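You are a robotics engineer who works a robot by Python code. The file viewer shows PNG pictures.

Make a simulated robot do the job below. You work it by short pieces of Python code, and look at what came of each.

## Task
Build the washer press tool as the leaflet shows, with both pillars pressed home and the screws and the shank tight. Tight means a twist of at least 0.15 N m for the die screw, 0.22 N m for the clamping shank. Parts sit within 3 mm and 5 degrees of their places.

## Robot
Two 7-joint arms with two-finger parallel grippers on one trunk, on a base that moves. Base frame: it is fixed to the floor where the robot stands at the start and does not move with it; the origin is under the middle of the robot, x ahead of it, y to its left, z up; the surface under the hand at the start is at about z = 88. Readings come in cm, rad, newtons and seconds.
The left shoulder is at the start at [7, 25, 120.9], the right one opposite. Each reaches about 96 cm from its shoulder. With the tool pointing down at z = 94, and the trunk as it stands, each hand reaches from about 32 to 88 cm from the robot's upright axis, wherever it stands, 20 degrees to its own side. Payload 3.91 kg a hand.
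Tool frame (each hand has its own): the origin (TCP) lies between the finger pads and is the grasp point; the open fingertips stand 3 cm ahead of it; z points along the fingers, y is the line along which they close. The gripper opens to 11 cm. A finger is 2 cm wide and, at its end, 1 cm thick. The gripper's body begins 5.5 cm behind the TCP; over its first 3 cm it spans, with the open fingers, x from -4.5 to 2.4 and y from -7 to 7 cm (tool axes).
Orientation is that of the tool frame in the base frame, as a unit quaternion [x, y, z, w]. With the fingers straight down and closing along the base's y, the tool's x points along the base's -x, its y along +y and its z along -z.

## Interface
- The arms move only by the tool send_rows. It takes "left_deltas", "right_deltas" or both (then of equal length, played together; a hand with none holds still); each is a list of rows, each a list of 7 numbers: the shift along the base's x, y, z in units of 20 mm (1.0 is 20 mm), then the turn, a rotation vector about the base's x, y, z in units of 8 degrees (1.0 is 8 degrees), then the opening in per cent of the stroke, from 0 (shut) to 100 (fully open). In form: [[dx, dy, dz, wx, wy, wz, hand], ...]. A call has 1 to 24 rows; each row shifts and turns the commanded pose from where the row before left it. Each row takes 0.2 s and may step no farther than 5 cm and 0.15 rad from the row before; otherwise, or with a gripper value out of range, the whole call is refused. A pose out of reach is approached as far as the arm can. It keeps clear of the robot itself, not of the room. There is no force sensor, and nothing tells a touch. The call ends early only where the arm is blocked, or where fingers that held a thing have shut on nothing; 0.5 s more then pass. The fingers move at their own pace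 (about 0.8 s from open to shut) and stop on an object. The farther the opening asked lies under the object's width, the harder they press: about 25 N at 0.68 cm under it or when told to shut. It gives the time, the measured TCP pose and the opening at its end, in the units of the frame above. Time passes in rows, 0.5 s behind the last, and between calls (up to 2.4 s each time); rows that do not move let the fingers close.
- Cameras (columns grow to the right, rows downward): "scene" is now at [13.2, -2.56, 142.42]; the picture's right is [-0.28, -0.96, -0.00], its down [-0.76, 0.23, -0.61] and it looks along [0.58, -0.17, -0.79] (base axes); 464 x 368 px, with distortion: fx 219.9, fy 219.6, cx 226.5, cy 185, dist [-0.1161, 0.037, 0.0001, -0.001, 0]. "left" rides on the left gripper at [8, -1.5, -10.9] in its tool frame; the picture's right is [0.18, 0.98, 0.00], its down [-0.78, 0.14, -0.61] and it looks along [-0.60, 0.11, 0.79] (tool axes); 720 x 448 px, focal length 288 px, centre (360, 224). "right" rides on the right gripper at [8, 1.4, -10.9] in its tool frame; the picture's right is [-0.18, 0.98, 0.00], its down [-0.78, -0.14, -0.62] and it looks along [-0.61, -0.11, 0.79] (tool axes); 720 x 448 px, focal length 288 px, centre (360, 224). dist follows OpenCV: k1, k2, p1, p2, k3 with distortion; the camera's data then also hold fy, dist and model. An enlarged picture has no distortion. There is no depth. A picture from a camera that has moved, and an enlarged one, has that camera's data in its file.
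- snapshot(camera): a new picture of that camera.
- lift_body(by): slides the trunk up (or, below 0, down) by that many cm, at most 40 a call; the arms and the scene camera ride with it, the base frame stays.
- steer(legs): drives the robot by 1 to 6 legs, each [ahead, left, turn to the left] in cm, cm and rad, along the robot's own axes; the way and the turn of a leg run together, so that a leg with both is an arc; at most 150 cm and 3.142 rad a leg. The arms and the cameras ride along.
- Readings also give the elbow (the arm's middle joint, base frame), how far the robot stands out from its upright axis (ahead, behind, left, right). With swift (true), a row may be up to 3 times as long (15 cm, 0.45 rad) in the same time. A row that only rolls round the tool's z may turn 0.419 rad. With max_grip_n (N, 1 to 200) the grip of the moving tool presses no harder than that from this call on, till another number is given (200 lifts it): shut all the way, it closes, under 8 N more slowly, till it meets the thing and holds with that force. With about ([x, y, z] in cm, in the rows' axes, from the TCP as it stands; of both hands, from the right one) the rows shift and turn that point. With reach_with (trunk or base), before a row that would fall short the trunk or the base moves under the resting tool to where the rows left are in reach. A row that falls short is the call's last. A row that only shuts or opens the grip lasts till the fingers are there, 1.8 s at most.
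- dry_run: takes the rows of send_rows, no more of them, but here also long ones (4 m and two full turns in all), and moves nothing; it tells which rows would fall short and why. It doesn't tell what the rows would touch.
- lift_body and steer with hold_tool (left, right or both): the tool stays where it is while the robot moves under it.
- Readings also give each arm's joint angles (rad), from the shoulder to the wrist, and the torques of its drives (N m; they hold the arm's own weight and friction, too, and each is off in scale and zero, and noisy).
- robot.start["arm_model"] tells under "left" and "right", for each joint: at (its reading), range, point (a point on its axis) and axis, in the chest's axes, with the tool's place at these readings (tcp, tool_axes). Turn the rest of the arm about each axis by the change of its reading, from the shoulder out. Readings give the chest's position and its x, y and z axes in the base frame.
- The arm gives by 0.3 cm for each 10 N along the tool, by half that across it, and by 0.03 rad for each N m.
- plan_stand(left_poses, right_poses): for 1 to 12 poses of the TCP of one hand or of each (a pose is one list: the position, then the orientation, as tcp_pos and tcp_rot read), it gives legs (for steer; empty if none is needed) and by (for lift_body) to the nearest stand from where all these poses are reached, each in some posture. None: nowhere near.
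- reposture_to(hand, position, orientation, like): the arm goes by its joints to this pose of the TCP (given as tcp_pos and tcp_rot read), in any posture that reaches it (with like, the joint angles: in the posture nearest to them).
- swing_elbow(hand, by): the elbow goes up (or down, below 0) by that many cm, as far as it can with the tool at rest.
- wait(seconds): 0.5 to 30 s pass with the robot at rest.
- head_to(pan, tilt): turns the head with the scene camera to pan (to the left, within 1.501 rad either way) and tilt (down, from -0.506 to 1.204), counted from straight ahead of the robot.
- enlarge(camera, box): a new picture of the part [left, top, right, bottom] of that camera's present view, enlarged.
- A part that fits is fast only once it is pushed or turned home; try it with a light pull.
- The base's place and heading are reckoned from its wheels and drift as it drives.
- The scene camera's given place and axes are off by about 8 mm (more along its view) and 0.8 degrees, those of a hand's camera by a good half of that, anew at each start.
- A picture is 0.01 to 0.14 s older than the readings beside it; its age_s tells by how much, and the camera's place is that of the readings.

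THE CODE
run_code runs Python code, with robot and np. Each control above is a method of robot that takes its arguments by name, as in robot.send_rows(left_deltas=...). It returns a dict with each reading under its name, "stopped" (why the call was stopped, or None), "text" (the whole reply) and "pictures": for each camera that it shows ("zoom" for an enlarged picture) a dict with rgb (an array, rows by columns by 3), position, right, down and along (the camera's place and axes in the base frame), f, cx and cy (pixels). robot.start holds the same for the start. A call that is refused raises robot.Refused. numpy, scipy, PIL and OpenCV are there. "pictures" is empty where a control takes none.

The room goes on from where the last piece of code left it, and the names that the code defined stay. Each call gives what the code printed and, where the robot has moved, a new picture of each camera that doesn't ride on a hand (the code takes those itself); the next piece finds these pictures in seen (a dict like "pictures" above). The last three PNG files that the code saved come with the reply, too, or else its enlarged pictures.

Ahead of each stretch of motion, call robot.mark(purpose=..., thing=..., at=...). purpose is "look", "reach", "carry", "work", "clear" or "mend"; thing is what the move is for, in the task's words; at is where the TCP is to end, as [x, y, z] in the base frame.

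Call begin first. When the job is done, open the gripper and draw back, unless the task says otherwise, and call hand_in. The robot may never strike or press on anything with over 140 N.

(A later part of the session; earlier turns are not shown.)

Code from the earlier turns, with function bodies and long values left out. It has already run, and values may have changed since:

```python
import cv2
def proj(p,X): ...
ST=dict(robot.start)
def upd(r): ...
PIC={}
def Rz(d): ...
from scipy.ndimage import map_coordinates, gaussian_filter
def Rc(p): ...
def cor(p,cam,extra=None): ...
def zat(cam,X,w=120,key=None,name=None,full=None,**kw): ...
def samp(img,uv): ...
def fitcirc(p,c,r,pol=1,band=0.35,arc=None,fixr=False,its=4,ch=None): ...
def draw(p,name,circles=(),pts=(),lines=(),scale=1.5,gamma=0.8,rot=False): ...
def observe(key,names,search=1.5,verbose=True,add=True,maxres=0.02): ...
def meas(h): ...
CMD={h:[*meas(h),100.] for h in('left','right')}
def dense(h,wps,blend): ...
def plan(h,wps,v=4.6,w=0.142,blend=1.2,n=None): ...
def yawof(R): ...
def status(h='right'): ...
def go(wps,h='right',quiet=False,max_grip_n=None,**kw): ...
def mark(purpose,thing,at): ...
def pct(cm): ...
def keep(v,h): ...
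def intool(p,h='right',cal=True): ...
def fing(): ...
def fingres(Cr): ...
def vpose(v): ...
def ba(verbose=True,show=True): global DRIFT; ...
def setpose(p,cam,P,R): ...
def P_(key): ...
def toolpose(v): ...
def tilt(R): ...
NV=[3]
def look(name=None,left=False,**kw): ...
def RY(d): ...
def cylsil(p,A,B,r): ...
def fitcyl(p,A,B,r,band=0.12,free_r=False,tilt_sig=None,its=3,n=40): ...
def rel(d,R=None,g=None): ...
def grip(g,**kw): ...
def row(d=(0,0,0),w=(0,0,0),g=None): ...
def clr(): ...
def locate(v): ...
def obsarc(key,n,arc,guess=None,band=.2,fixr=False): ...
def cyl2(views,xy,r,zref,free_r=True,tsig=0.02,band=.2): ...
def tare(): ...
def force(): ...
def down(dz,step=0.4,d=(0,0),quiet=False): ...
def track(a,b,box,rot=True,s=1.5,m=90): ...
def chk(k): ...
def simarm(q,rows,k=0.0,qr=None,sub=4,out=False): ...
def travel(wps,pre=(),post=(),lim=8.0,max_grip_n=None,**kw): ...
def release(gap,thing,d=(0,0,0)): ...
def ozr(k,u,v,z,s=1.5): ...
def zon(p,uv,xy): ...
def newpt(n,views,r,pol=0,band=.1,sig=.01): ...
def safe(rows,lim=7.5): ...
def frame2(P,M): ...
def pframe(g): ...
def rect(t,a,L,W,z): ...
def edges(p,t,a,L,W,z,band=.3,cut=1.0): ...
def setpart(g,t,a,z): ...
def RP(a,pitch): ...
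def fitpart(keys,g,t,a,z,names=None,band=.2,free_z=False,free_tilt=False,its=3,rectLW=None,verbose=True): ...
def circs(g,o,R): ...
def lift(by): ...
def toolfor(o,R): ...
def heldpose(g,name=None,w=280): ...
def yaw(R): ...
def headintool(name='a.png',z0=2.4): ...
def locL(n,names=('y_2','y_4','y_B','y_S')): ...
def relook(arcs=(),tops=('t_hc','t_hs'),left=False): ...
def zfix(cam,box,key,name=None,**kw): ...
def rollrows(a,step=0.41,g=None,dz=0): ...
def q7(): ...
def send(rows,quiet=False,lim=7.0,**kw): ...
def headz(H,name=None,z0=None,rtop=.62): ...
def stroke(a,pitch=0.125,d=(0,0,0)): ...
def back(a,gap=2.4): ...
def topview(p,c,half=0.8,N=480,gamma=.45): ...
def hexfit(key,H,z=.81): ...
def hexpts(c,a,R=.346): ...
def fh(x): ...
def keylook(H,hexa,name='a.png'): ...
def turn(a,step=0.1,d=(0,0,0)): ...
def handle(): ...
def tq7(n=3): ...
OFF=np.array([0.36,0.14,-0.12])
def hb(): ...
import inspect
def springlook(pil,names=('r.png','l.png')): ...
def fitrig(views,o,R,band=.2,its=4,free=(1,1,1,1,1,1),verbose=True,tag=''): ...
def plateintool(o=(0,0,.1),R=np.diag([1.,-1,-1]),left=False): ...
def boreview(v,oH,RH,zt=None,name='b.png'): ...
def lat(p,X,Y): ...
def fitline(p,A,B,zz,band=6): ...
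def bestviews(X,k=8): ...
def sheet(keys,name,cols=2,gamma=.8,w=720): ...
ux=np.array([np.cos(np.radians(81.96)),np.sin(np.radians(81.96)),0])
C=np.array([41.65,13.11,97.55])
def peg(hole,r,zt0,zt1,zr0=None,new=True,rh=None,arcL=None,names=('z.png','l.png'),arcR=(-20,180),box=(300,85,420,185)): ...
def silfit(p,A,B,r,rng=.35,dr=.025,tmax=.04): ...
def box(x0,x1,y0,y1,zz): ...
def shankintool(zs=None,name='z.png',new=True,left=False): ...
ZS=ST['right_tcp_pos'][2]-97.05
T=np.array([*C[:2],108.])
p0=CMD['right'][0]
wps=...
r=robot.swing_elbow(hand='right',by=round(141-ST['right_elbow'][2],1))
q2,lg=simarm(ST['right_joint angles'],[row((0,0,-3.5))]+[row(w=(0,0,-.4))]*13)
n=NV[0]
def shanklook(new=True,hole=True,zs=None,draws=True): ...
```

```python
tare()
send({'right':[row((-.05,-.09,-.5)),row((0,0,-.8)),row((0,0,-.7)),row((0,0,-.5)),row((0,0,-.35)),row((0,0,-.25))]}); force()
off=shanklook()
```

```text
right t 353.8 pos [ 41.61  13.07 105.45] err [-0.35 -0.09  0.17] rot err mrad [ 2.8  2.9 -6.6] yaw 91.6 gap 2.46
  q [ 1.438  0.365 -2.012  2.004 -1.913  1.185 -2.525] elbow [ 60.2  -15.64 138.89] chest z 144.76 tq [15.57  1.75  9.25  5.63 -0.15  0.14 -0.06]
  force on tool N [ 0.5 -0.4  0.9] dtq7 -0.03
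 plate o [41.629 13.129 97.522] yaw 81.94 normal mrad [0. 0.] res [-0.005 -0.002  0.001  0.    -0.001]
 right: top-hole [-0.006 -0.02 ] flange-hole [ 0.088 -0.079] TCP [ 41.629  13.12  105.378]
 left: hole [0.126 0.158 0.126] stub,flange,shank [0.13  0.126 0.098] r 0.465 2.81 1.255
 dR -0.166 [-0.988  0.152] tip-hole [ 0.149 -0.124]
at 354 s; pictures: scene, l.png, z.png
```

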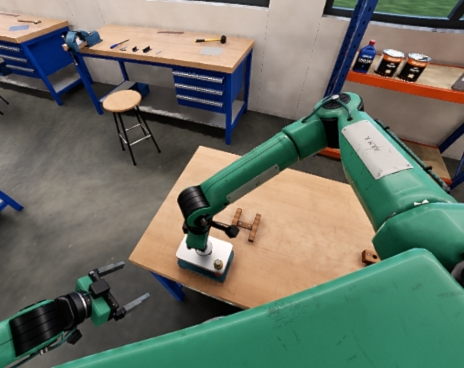

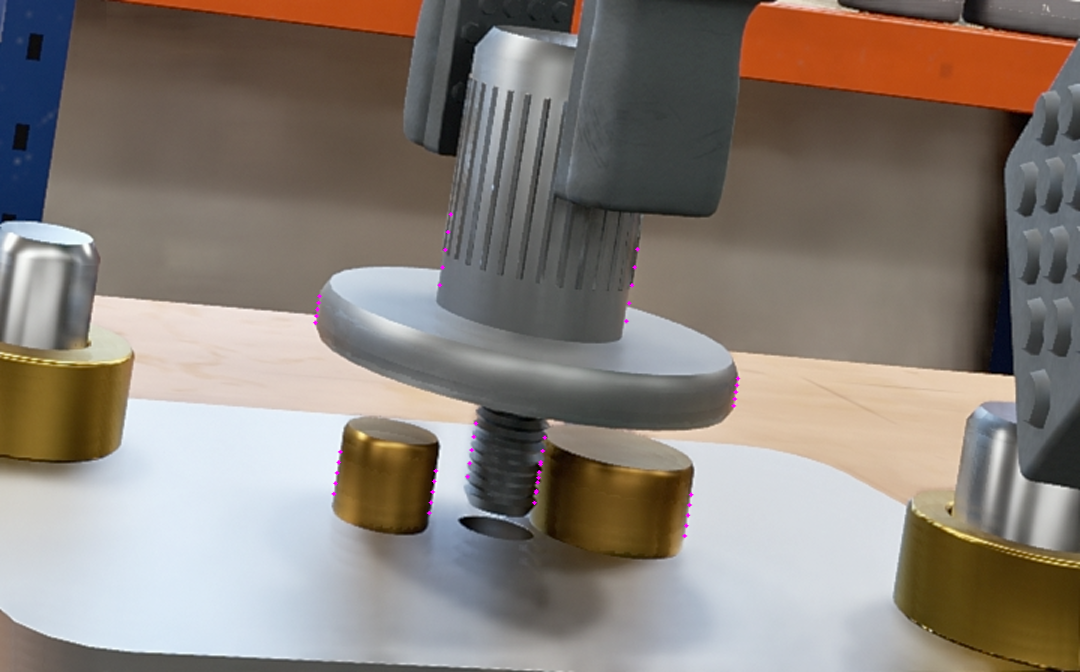

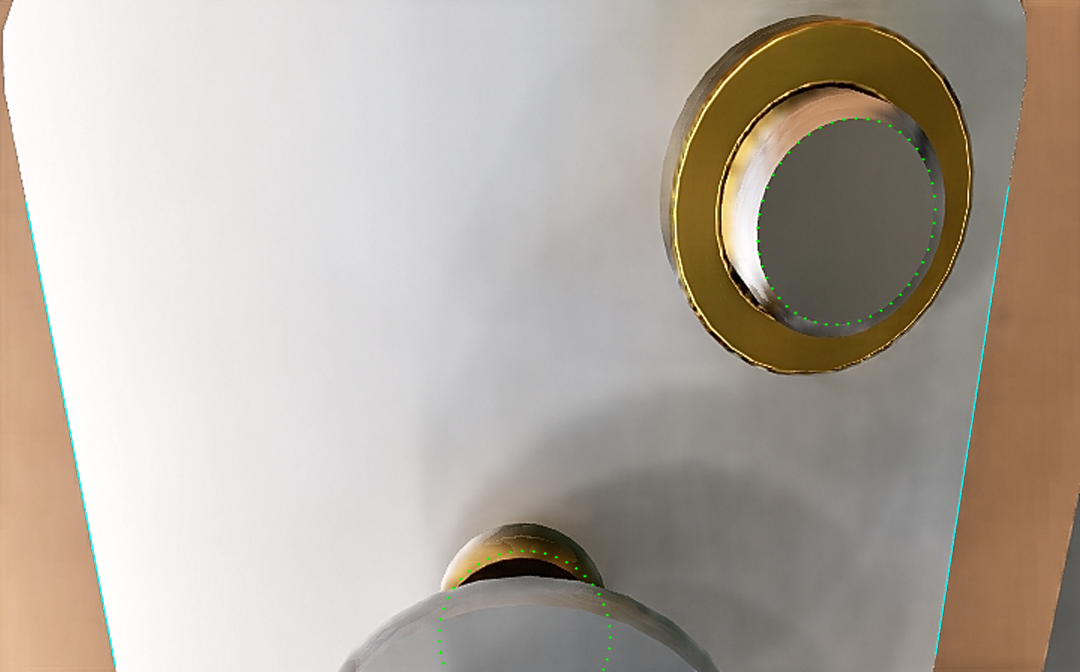

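```python
F=down(.75,.2,d=(0.0,0.01))
def Lview(name='l.png'):
    v=look(left=True); n=NV[0]; zfix('left',BOXK,f'L{n}_k',name,rot=True,gamma=.8); return n
u=proj(cor(PIC[f'L{NV[0]}'],'left'),C+[0,0,2.6]); BOXK=[int(u[0])-60,int(u[1])-37,int(u[0])+60,int(u[1])+38]
n=Lview(); shankintool(ZS,new=False);
```

```text
right t 354.8 pos [ 41.61  13.05 105.02] err [-0.35 -0.12  0.49] rot err mrad [ 1.4  1.4 -6.6] yaw 91.6 gap 2.46
  q [ 1.442  0.358 -2.028  1.997 -1.915  1.173 -2.52 ] elbow [ 60.73 -15.35 138.95] chest z 144.76 tq [12.52  1.39  7.03  4.22  0.01 -0.22 -0.06]
  force on tool N [ 0.9 -2.3 10.5] dtq7 -0.03
 top [0.013 0.003 1.1  ] r 1.044 res 0.0024 flange [ 0.136 -0.089  4.75 ] res 0.0232
at 355 s; pictures: scene, l.png, z.png
```

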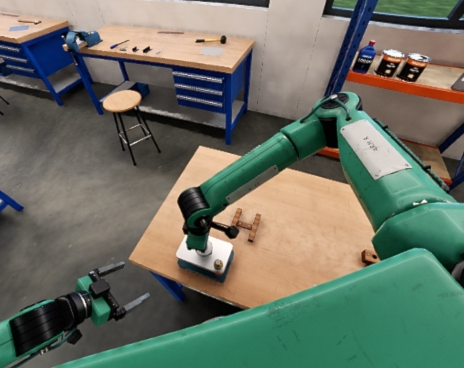

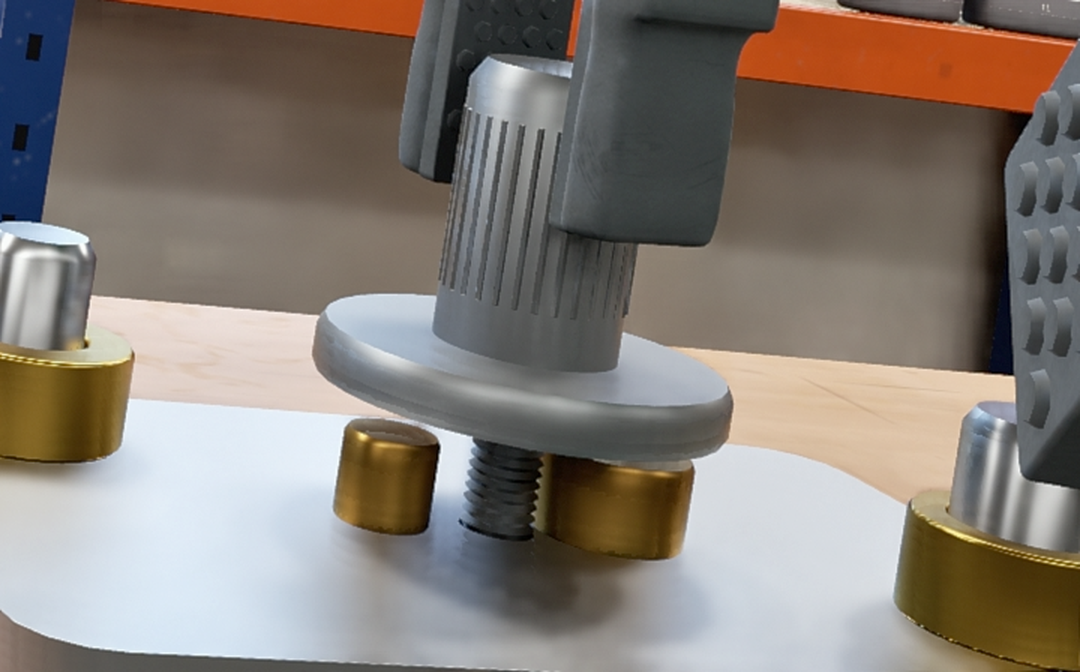

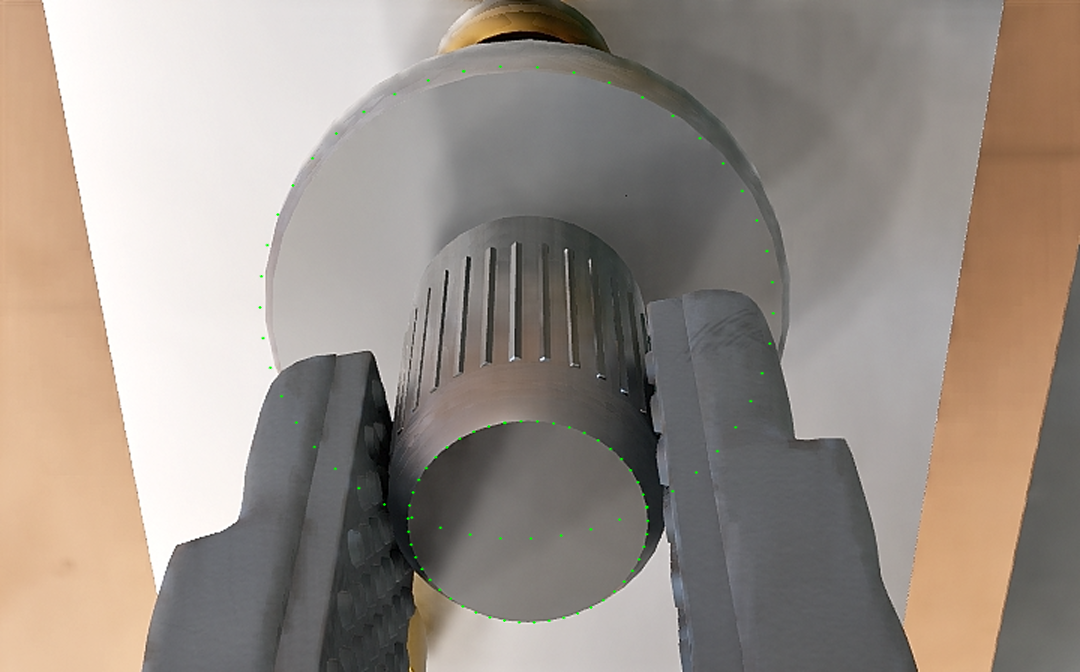

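```python
mark('work','clamping shank',[*C[:2],104.4]); NK0=n
def shift(k0,k1,box):
    """box in the rotated, 1.5x picture; returns shift in that picture"""
    A=cv2.resize(PIC[k0]['rgb'],None,fx=1.5,fy=1.5,interpolation=cv2.INTER_CUBIC)[::-1,::-1].astype(np.float32).mean(2); B=cv2.resize(PIC[k1]['rgb'],None,fx=1.5,fy=1.5,interpolation=cv2.INTER_CUBIC)[::-1,::-1].astype(np.float32).mean(2)
    l,t,r,b=box; m=60; l0,t0=max(l-m,0),max(t-m,0); S=cv2.matchTemplate(B[t0:b+m,l0:r+m].copy(),A[t:b,l:r].copy(),cv2.TM_CCOEFF_NORMED); y,x=np.unravel_index(S.argmax(),S.shape)
    def sub(a,b,c): return (a-c)/(2*(a-2*b+c))
    return np.array([x+l0-l+(sub(*S[y,x-1:x+2]) if 0<x<S.shape[1]-1 else 0),y+t0-t+(sub(*S[y-1:y+2,x]) if 0<y<S.shape[0]-1 else 0),S.max()])
def sunk(n):
    a=shift(f'L{NK0}_k',f'L{n}_k',(300,325,380,400)); b=shift(f'L{NK0}_k',f'L{n}_k',(40,330,150,480)); c=shift(f'L{NK0}_k',f'L{n}_k',(30,210,110,290))
    print('flange',a,'bush',b,'pillar',c,'sunk %.3f cm'%((a[1]-b[1])/74))
send({'right':rollrows(-5.0,step=.35,g=0,dz=.06)},lim=9); force(); print(clr())
n=Lview(); sunk(n); shankintool(ZS,new=False);
```

```text
right t 358.4 pos [ 41.58  13.13 104.87] err [-0.38 -0.04  0.4 ] rot err mrad [-1.7  2.2  4. ] yaw 165.7 gap 2.46
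  q [ 0.742  0.408 -1.265  1.99  -2.295  1.775  2.115] elbow [ 50.8  -22.23 117.59] chest z 144.82 tq [10.8   1.39  6.74  7.85 -0.2   0.07 -0.04]
  force on tool N [6.1 0.9 2.5] dtq7 -0.01
(np.float64(12.7), np.float64(15.1))
flange [0.003 9.159 0.989] bush [1.304 0.11  0.994] pillar [1.037 0.123 0.959] sunk 0.122 cm
 top [0.008 0.001 1.1  ] r 1.045 res 0.0031 flange [0.069 0.014 4.75 ] res 0.0031
at 358 s; pictures: scene, l.png, z.png
```

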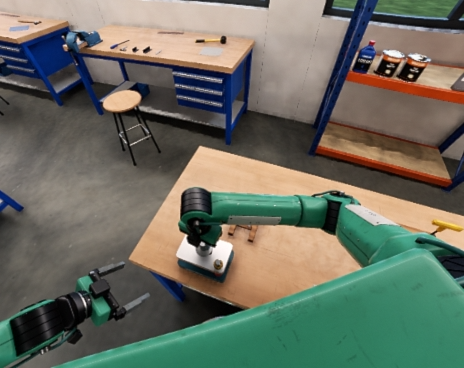

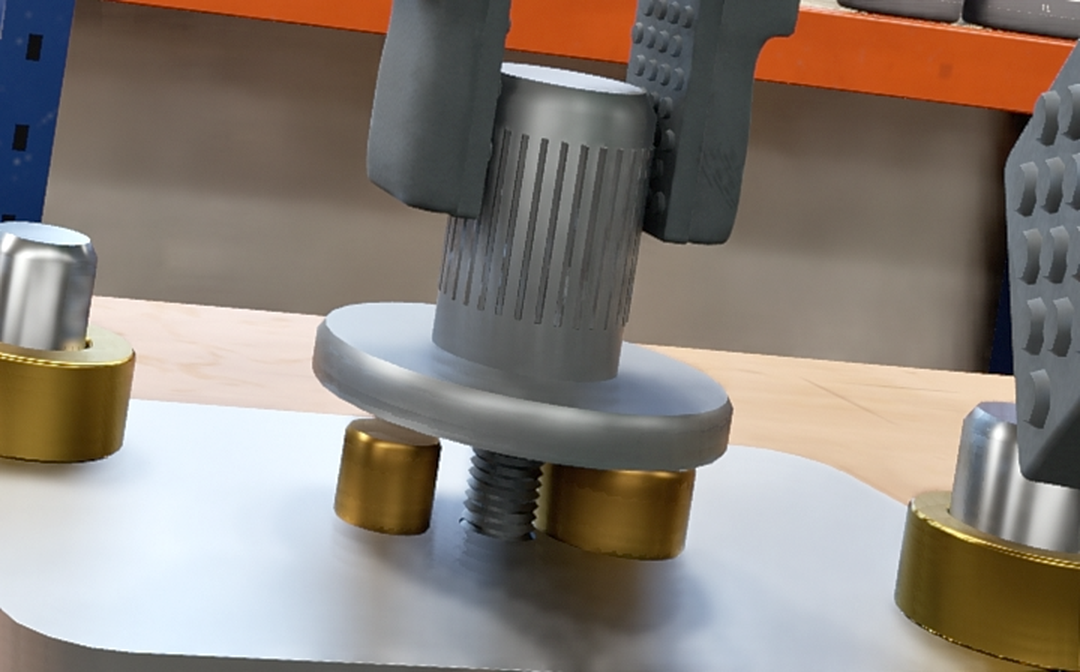

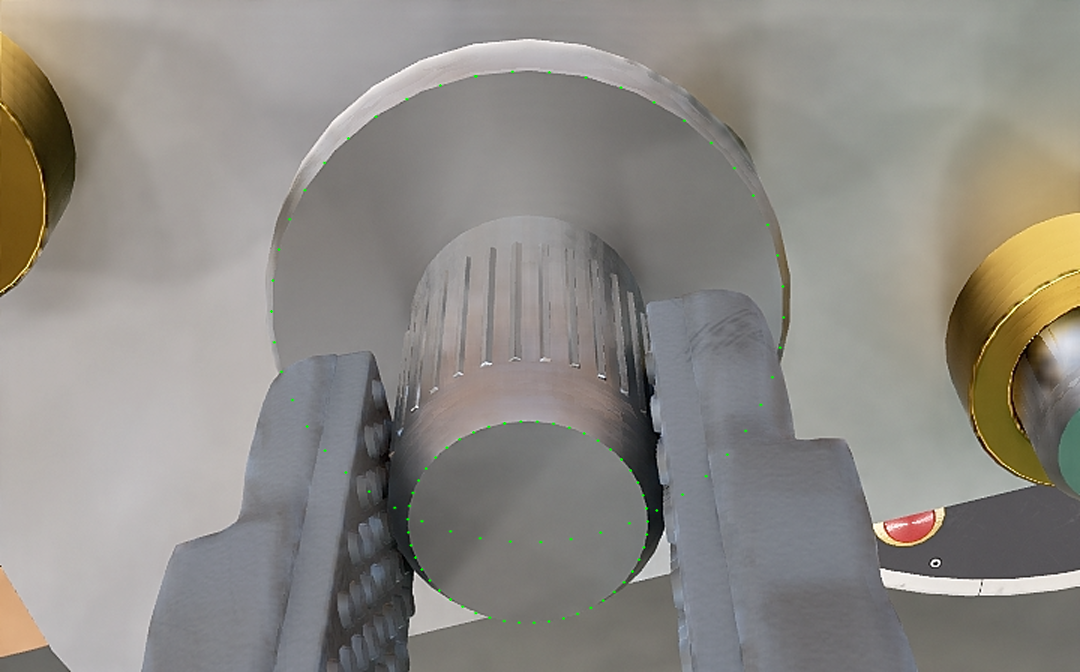

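```python
send({'right':[row(g=pct(3.8))]+rollrows(5.0,g=pct(3.8),dz=.8)}); tare()
n=Lview(); sunk(n); ZS=ST['right_tcp_pos'][2]-103.77; tp,_=shankintool(ZS,new=False); print('shank from TCP, world',CMD['right'][1]@tp)
q2,lg=simarm(ST['right_joint angles'],rollrows(-5.0)); print(q2,lg[-1].round(1))
```

```text
right t 362.2 pos [ 41.6   13.07 103.88] err [-0.36 -0.1   0.21] rot err mrad [2.8 0.  1.9] yaw 92.1 gap 3.82
  q [ 1.429  0.351 -2.049  1.979 -1.93   1.152 -2.527] elbow [ 60.21 -15.33 138.57] chest z 144.9 tq [14.8   1.79  8.39  5.41  0.09  0.15 -0.02]
flange [1.963 9.05  0.985] bush [2.94  0.079 0.997] pillar [2.699 0.072 0.984] sunk 0.121 cm
 top [ 0.033 -0.013  0.11 ] r 1.044 res 0.0027 flange [0.083 0.003 3.76 ] res 0.0044
shank from TCP, world [ 0.014 -0.032 -0.11 ]
[ 0.729  0.414 -1.275  1.98  -2.312  1.754  2.109] [ 50.3 -22.5 117.6  12.4  14.8]
at 362 s; pictures: scene, l.png, z.png
```

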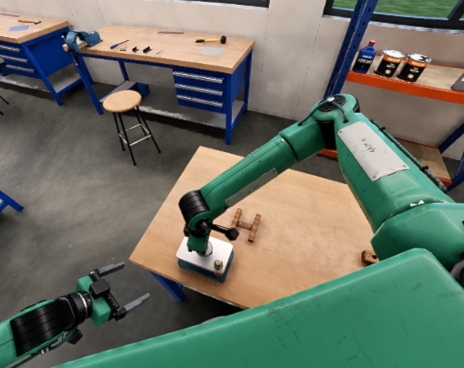

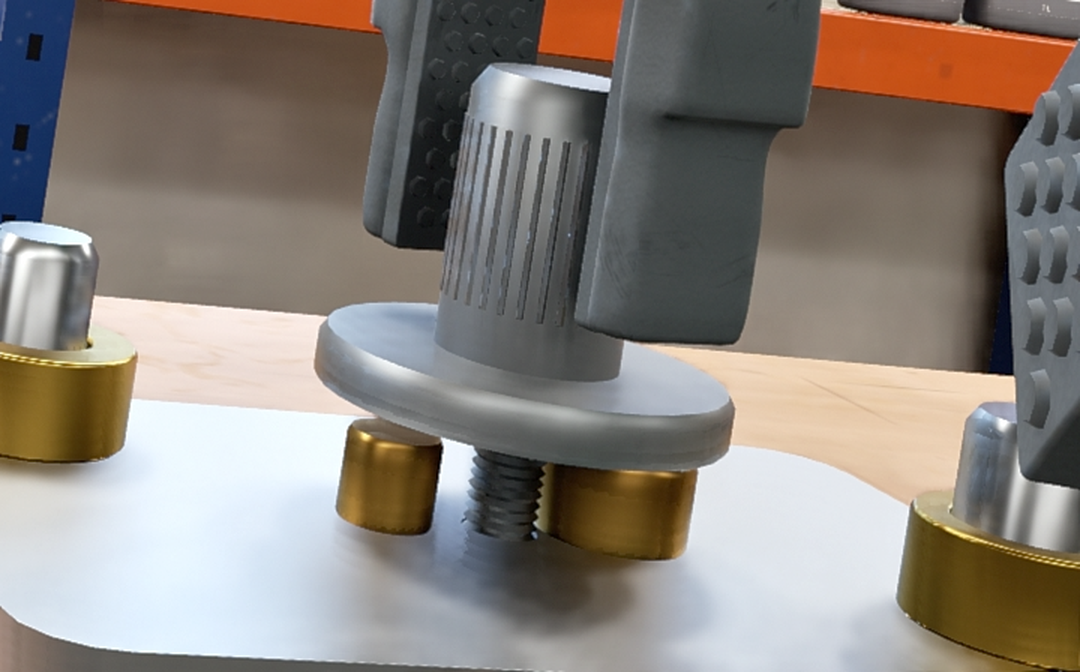

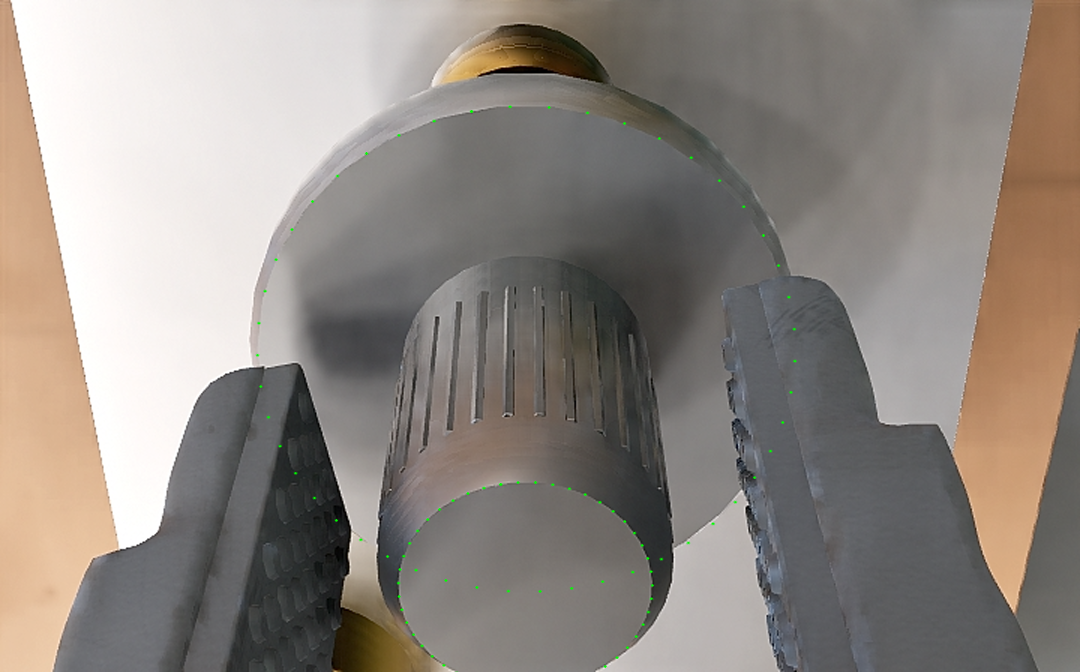

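```python
TOT=5.0
for i in range(2):
    send({'right':[row(g=0)]+rollrows(-5.0,g=0,dz=.12)},lim=9); force(); TOT+=5
    n=Lview(); sunk(n); print('total',TOT,'expected',TOT*.15/6.283,'tq7',ST['right_joint torques'][6],clr())
    send({'right':[row(g=pct(3.8))]+rollrows(5.0,g=pct(3.8))},quiet=True); tare()
    n=Lview(); tp,_=shankintool(ZS,new=False); print('elbow',ST['right_elbow'])
    assert np.hypot(*tp[:2])<.15
```

```text
right t 365.9 pos [ 41.6   13.07 103.82] err [-0.36 -0.1   0.27] rot err mrad [-1.5  4.2 -2. ] yaw 165.4 gap 2.45
  q [ 0.731  0.41  -1.281  1.972 -2.311  1.751  2.114] elbow [ 50.43 -22.47 117.56] chest z 144.96 tq [11.16  1.32  6.34  9.31 -0.07  0.31 -0.02]
  force on tool N [ 6.2  3.6 -2.7] dtq7 0.00
flange [-1.408 18.175  0.984] bush [1.218 0.084 0.993] pillar [0.895 0.163 0.946] sunk 0.244 cm
total 10.0 expected 0.23873945567404106 tq7 -0.02 (np.float64(12.5), np.float64(14.9))
 top [ 0.042 -0.008  0.11 ] r 1.049 res 0.0025 flange [0.106 0.011 3.76 ] res 0.0041
elbow [60.28, -14.94, 138.51]
right t 373.3 pos [ 41.63  13.13 103.65] err [-0.33 -0.04  0.22] rot err mrad [-0.  -0.  -3.9] yaw 165.3 gap 2.42
  q [ 0.737  0.412 -1.288  1.974 -2.311  1.749  2.119] elbow [ 50.22 -22.55 117.55] chest z 144.81 tq [10.78  1.33  6.71  9.24 -0.07  0.22  0.01]
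  force on tool N [5.7 2.5 0. ] dtq7 0.14
flange [-1.753 26.682  0.964] bush [2.394 0.344 0.989] pillar [1.781 0.204 0.945] sunk 0.356 cm
total 15.0 expected 0.3581091835110616 tq7 0.01 (np.float64(12.5), np.float64(14.9))
 top [ 0.008 -0.043  0.11 ] r 1.056 res 0.0024 flange [ 0.087 -0.026  3.76 ] res 0.0038
elbow [60.32, -14.62, 139.08]
at 377 s; pictures: scene, l.png, z.png
```

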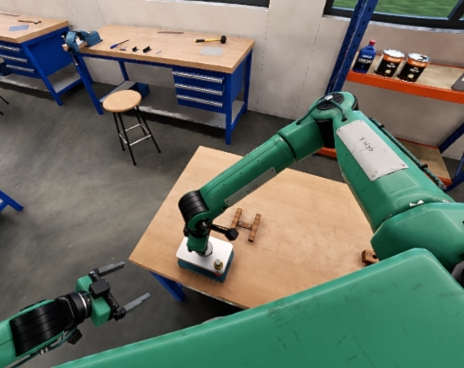

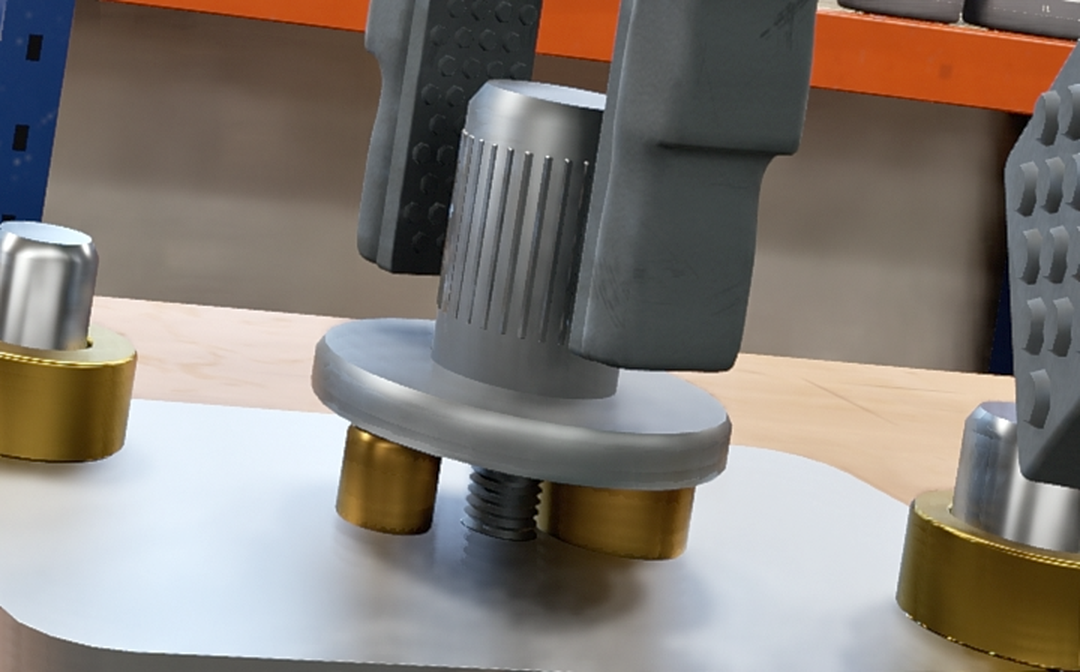

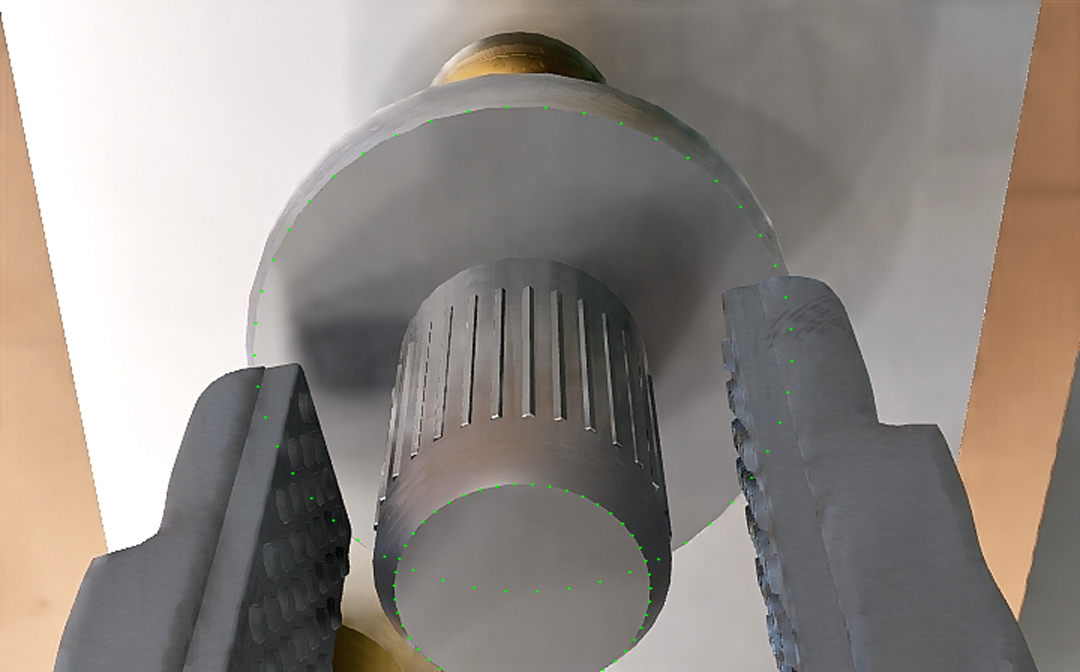

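```python
def knurl(n=None):
    n=NV[0] if n is None else n; pt=intool(PIC[f'R{n}_s']); a=np.radians(np.linspace(-36,36,289)); zz=np.linspace(ZS+1.3,ZS+2.6,15)
    X=np.array([[.04+1.26*np.cos(t),1.26*np.sin(t),z_] for t in a for z_ in zz]); I=samp(pt['rgb'].astype(float),proj(pt,X)).reshape(len(a),15,3).mean((1,2)); g=np.abs(I-gaussian_filter(I,16)); g-=g.mean()
    F=(g*np.exp(30j*a)).sum(); return round(float(np.degrees(np.angle(F))/30),2)
k0=knurl()
send({'right':[row((.02,0,0),g=0)]+[row(g=0)]+rollrows(-5.0,g=0,dz=.12)},lim=9); force(); TOT+=5
n=Lview(); sunk(n); shankintool(ZS,new=False); print('total',TOT,'expected',TOT*.15/6.283,'tq7',ST['right_joint torques'][6],clr(),'knurl',k0,knurl())
```

```text
right t 380.8 pos [ 41.58  13.15 103.42] err [-0.4  -0.02  0.11] rot err mrad [-2.2 -1.7 -2. ] yaw 165.4 gap 2.46
  q [ 0.735  0.412 -1.286  1.97  -2.314  1.747  2.114] elbow [ 50.5  -22.51 117.53] chest z 144.81 tq [10.95  1.27  7.12  9.25  0.05 -0.03 -0.03]
  force on tool N [ 6.5  1.4 -2.1] dtq7 -0.06
flange [-6.282 34.45   0.951] bush [-0.041 -0.233  0.992] pillar [1.242 0.12  0.95 ] sunk 0.469 cm
 top [ 0.006 -0.007  0.11 ] r 1.049 res 0.0026 flange [0.065 0.012 3.76 ] res 0.0033
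total 20.0 expected 0.4774789113480821 tq7 -0.03 (np.float64(12.4), np.float64(14.8)) knurl -0.1 2.59
at 381 s; pictures: scene, l.png, z.png
```

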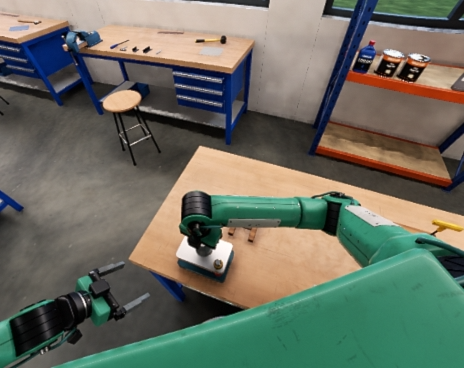

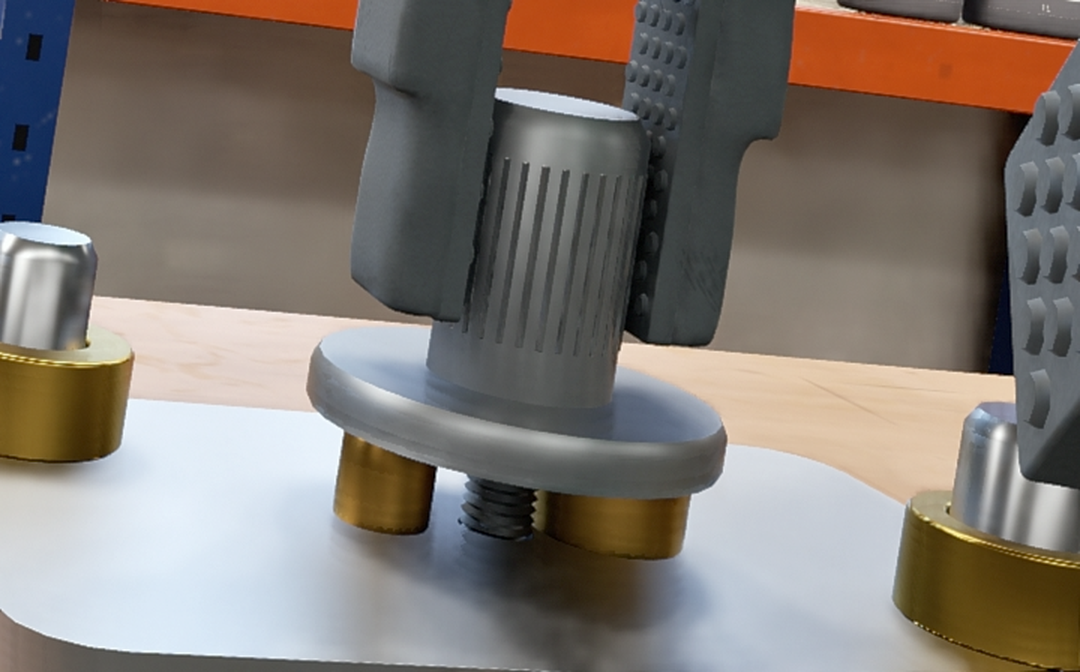

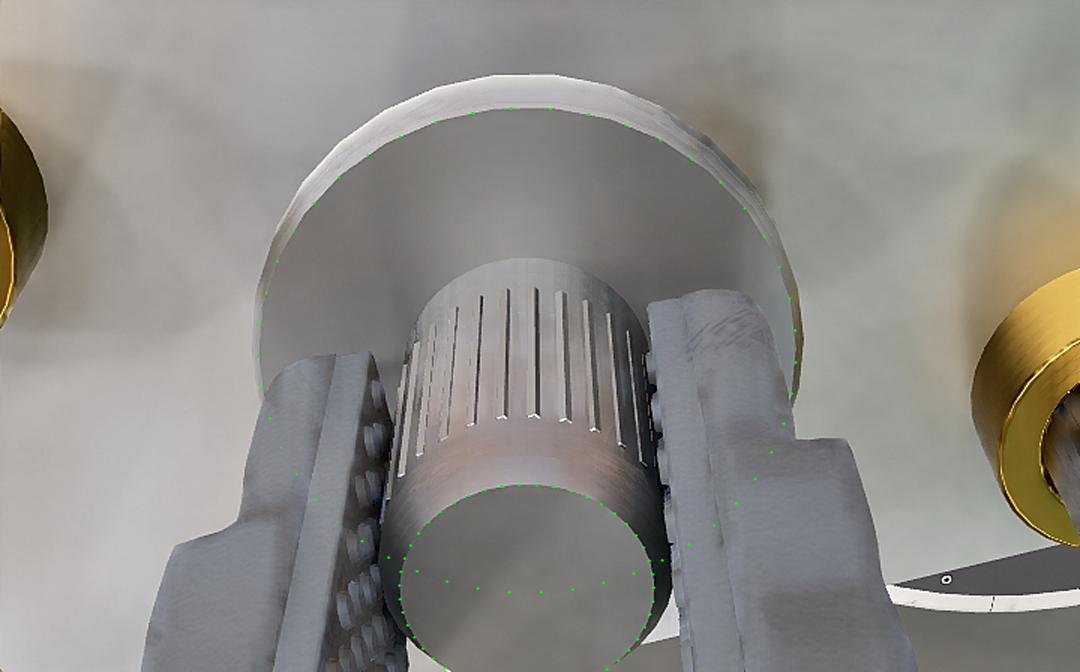

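```python
send({'right':[row(g=pct(3.8))]+rollrows(5.35,g=pct(3.8))}); tare()
n=Lview(); tp,_=shankintool(ZS,new=False); assert np.hypot(*tp[:2])<.15; k0=knurl()
q2,lg=simarm(ST['right_joint angles'],[row(w=(0,0,-.4))]*15); print(q2,lg[-3:].round(1))
send({'right':[row(g=0)]+rollrows(-4.5,g=0,dz=.11)},lim=9); force(); TOT+=4.5
n=Lview(); sunk(n); shankintool(ZS,new=False); print('total',TOT,'expected',TOT*.15/6.283,'tq7',ST['right_joint torques'][6],clr(),'knurl',k0,knurl())
```

```text
right t 384.5 pos [ 41.61  13.19 103.48] err [-0.37  0.02  0.17] rot err mrad [ 3.3 -2.2  4.9] yaw 112.3 gap 3.74
  q [ 1.47   0.321 -2.107  1.974 -1.916  1.096 -2.855] elbow [ 60.05 -14.   139.86] chest z 144.88 tq [15.08  1.65  8.27  4.94  0.05  0.29 -0.01]
 top [ 0.016 -0.097  0.11 ] r 1.055 res 0.0030 flange [ 0.106 -0.069  3.76 ] res 0.0031
[ 0.609  0.372 -1.152  1.974 -2.412  1.833  2.665] [[ 50.9 -22.4 118.2  13.2  15.6]
 [ 49.1 -22.6 116.3  11.1  13.4]
 [ 47.  -22.6 114.4   8.8  11.2]]
right t 387.9 pos [ 41.62  13.22 103.33] err [-0.36  0.05  0.13] rot err mrad [-0.6  1.9 -2.5] yaw -145.9 gap 2.44
  q [ 0.878  0.438 -1.45   1.965 -2.217  1.63   1.36 ] elbow [ 53.5  -21.88 121.36] chest z 144.95 tq [11.84  1.31  7.49  9.17 -0.13  0.03  0.  ]
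  force on tool N [ 5.6  2.3 -3.7] dtq7 0.01
flange [-4.901 42.614  0.958] bush [ 1.615 -0.115  0.995] pillar [ 1.57  -0.017  0.974] sunk 0.577 cm
 top [-0.036 -0.01   0.11 ] r 1.056 res 0.0035 flange [0.058 0.008 3.76 ] res 0.0030
total 24.5 expected 0.5849116664014006 tq7 0.0 (np.float64(16.6), np.float64(19.2)) knurl 4.91 -3.46
at 388 s; pictures: scene, l.png, z.png
```

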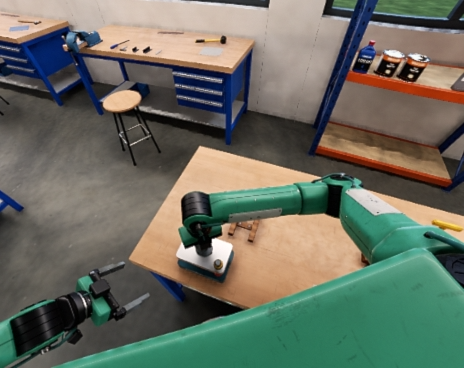

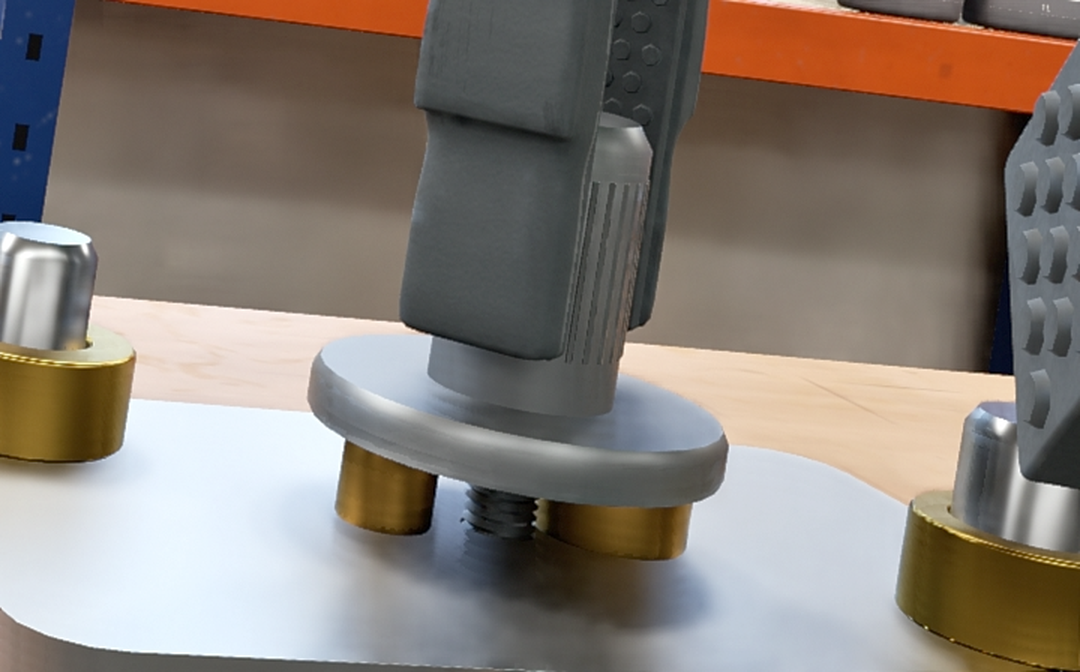

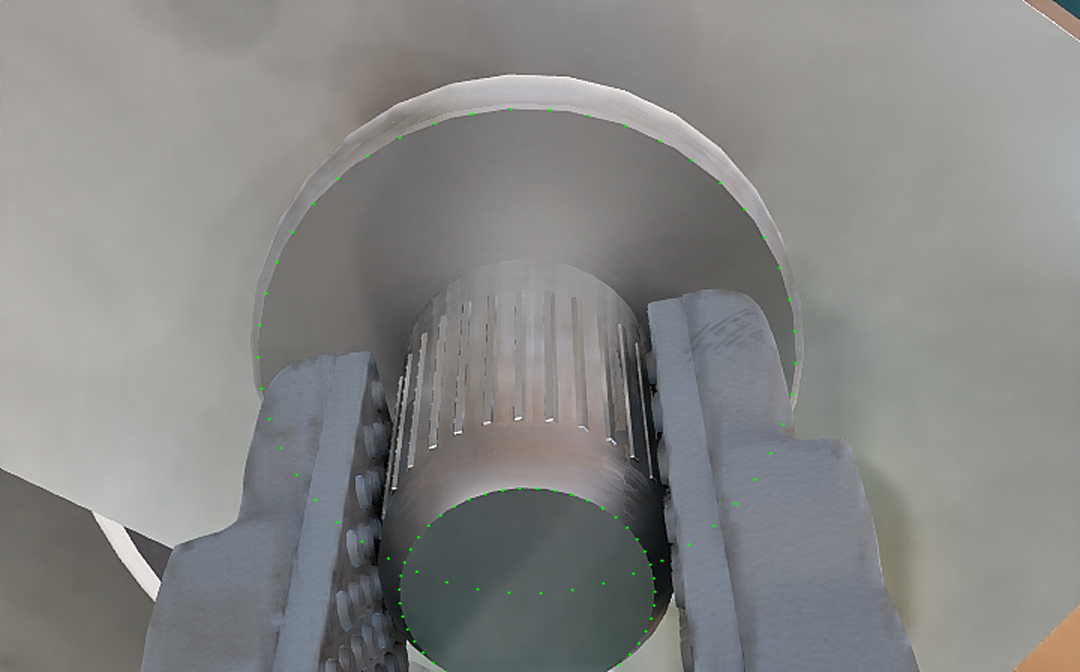

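```python
for a in(.45,.25,.25):
    turn(a,step=.12,d=(0,0,-a*.024)); TOT+=a
    n=Lview(); shankintool(ZS,new=False); print('total %.2f'%TOT,'knurl',knurl()); sunk(n)
    if abs(ST['right_joint torques'][6])>.15: break
```

```text
yaw -171.9 z 103.32 gap 2.44 tq7 0.01 q7 1.77 (np.float64(14.8), np.float64(17.3))
  force on tool N [ 6.4  2.3 -3.1] dtq7 0.02
 top [-0.035 -0.011  0.11 ] r 1.055 res 0.0037 flange [0.058 0.007 3.76 ] res 0.0030
total 24.95 knurl -2.61
flange [-5.798 44.814  0.956] bush [1.37  1.486 0.993] pillar [0.973 1.211 0.968] sunk 0.586 cm
yaw 174.2 z 103.32 gap 2.44 tq7 0.12 q7 1.988 (np.float64(13.5), np.float64(16.0))
  force on tool N [ 7.1  3.  -6.4] dtq7 0.13
 top [-0.029 -0.012  0.11 ] r 1.052 res 0.0031 flange [0.058 0.008 3.76 ] res 0.0030
total 25.20 knurl -2.63
flange [-4.271 45.028  0.948] bush [2.545 0.552 0.988] pillar [1.798 0.397 0.943] sunk 0.601 cm
yaw 160.0 z 103.35 gap 2.46 tq7 0.19 q7 2.201 (np.float64(12.2), np.float64(14.5))
  force on tool N [ 4.2  3.2 -6.5] dtq7 0.20
 top [ 0.035 -0.006  0.11 ] r 1.054 res 0.0034 flange [0.126 0.01  3.76 ] res 0.0037
total 25.45 knurl 1.89
flange [-4.996 44.598  0.947] bush [2.038 0.128 0.99 ] pillar [1.502 0.313 0.945] sunk 0.601 cm
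at 391 s; pictures: scene, l.png, z.png
```

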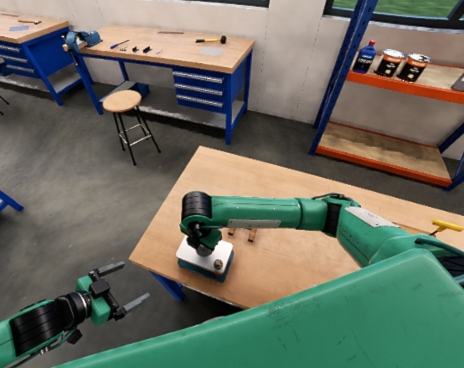

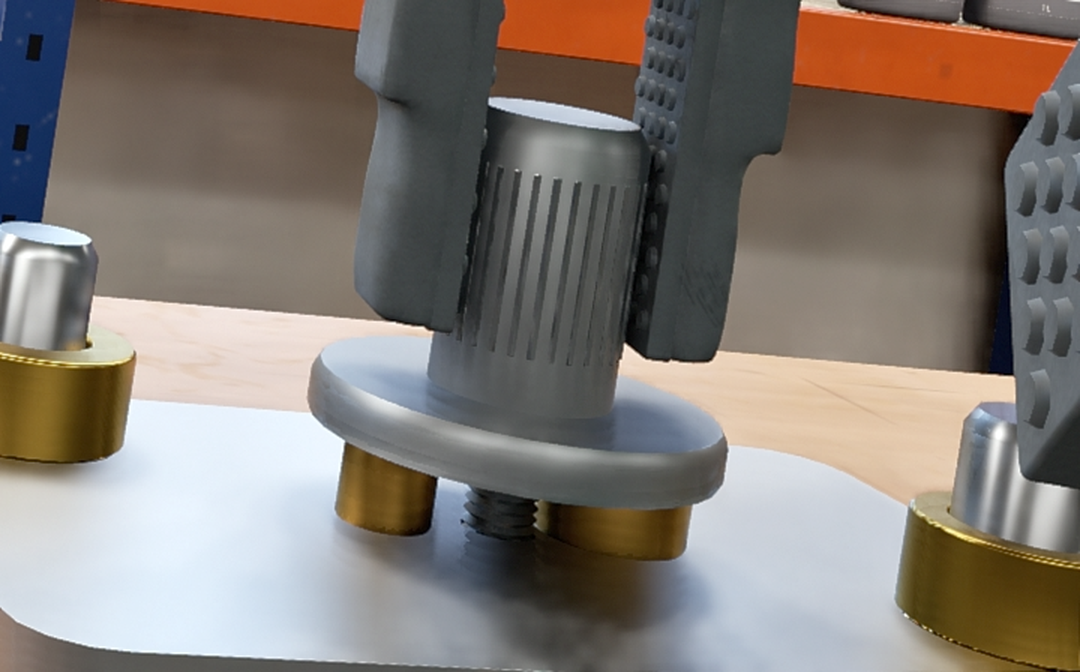

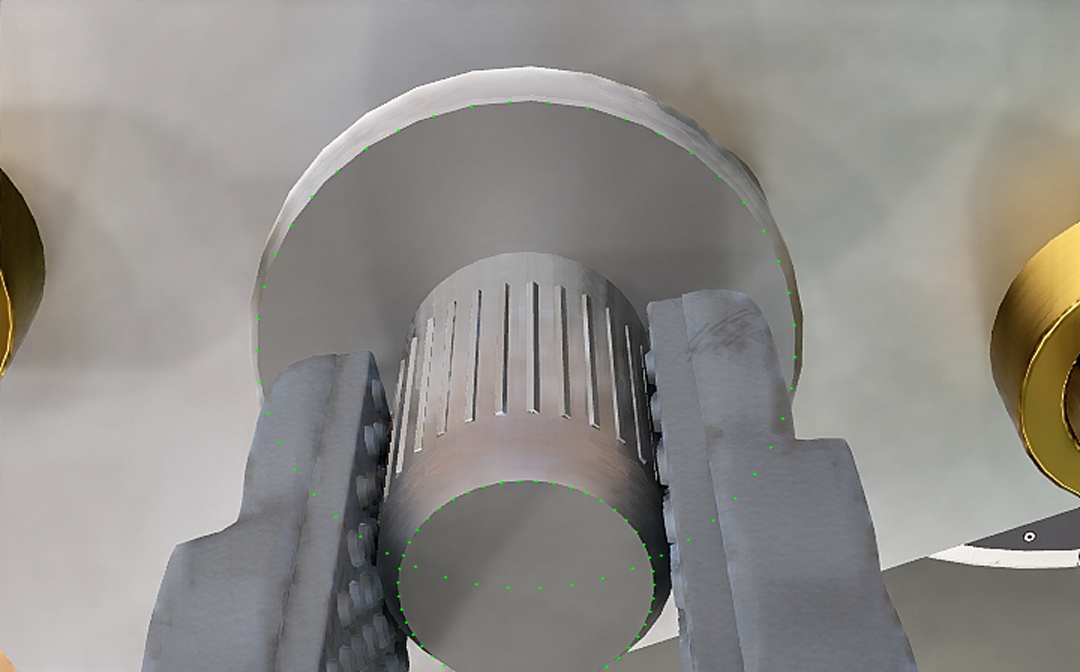

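```python
r=robot.snapshot(camera='right'); print([k for k in r if 'torq' in k], r.get('right_joint torques'))
m=tq7(6); status(); n=Lview(); shankintool(ZS,new=False); print(knurl())
```

```text
[] None
tq7 [0.19, 0.13, 0.09, 0.04, 0.08, 0.05] mean 0.097
right t 393.8 pos [ 41.59  13.08 103.35] err [-0.39  -0.09   0.173] rot err mrad [0.7 3.9 1. ] yaw 159.9 gap 2.45
  q [ 0.724  0.41  -1.278  1.969 -2.318  1.747  2.204] elbow [ 49.91 -22.83 117.29] chest z 144.75 tq [12.81  1.79  8.46  9.37 -0.72  0.17  0.05]
 top [ 0.036 -0.006  0.11 ] r 1.053 res 0.0033 flange [0.126 0.01  3.76 ] res 0.0037
1.91
at 394 s; pictures: scene, l.png, z.png
```

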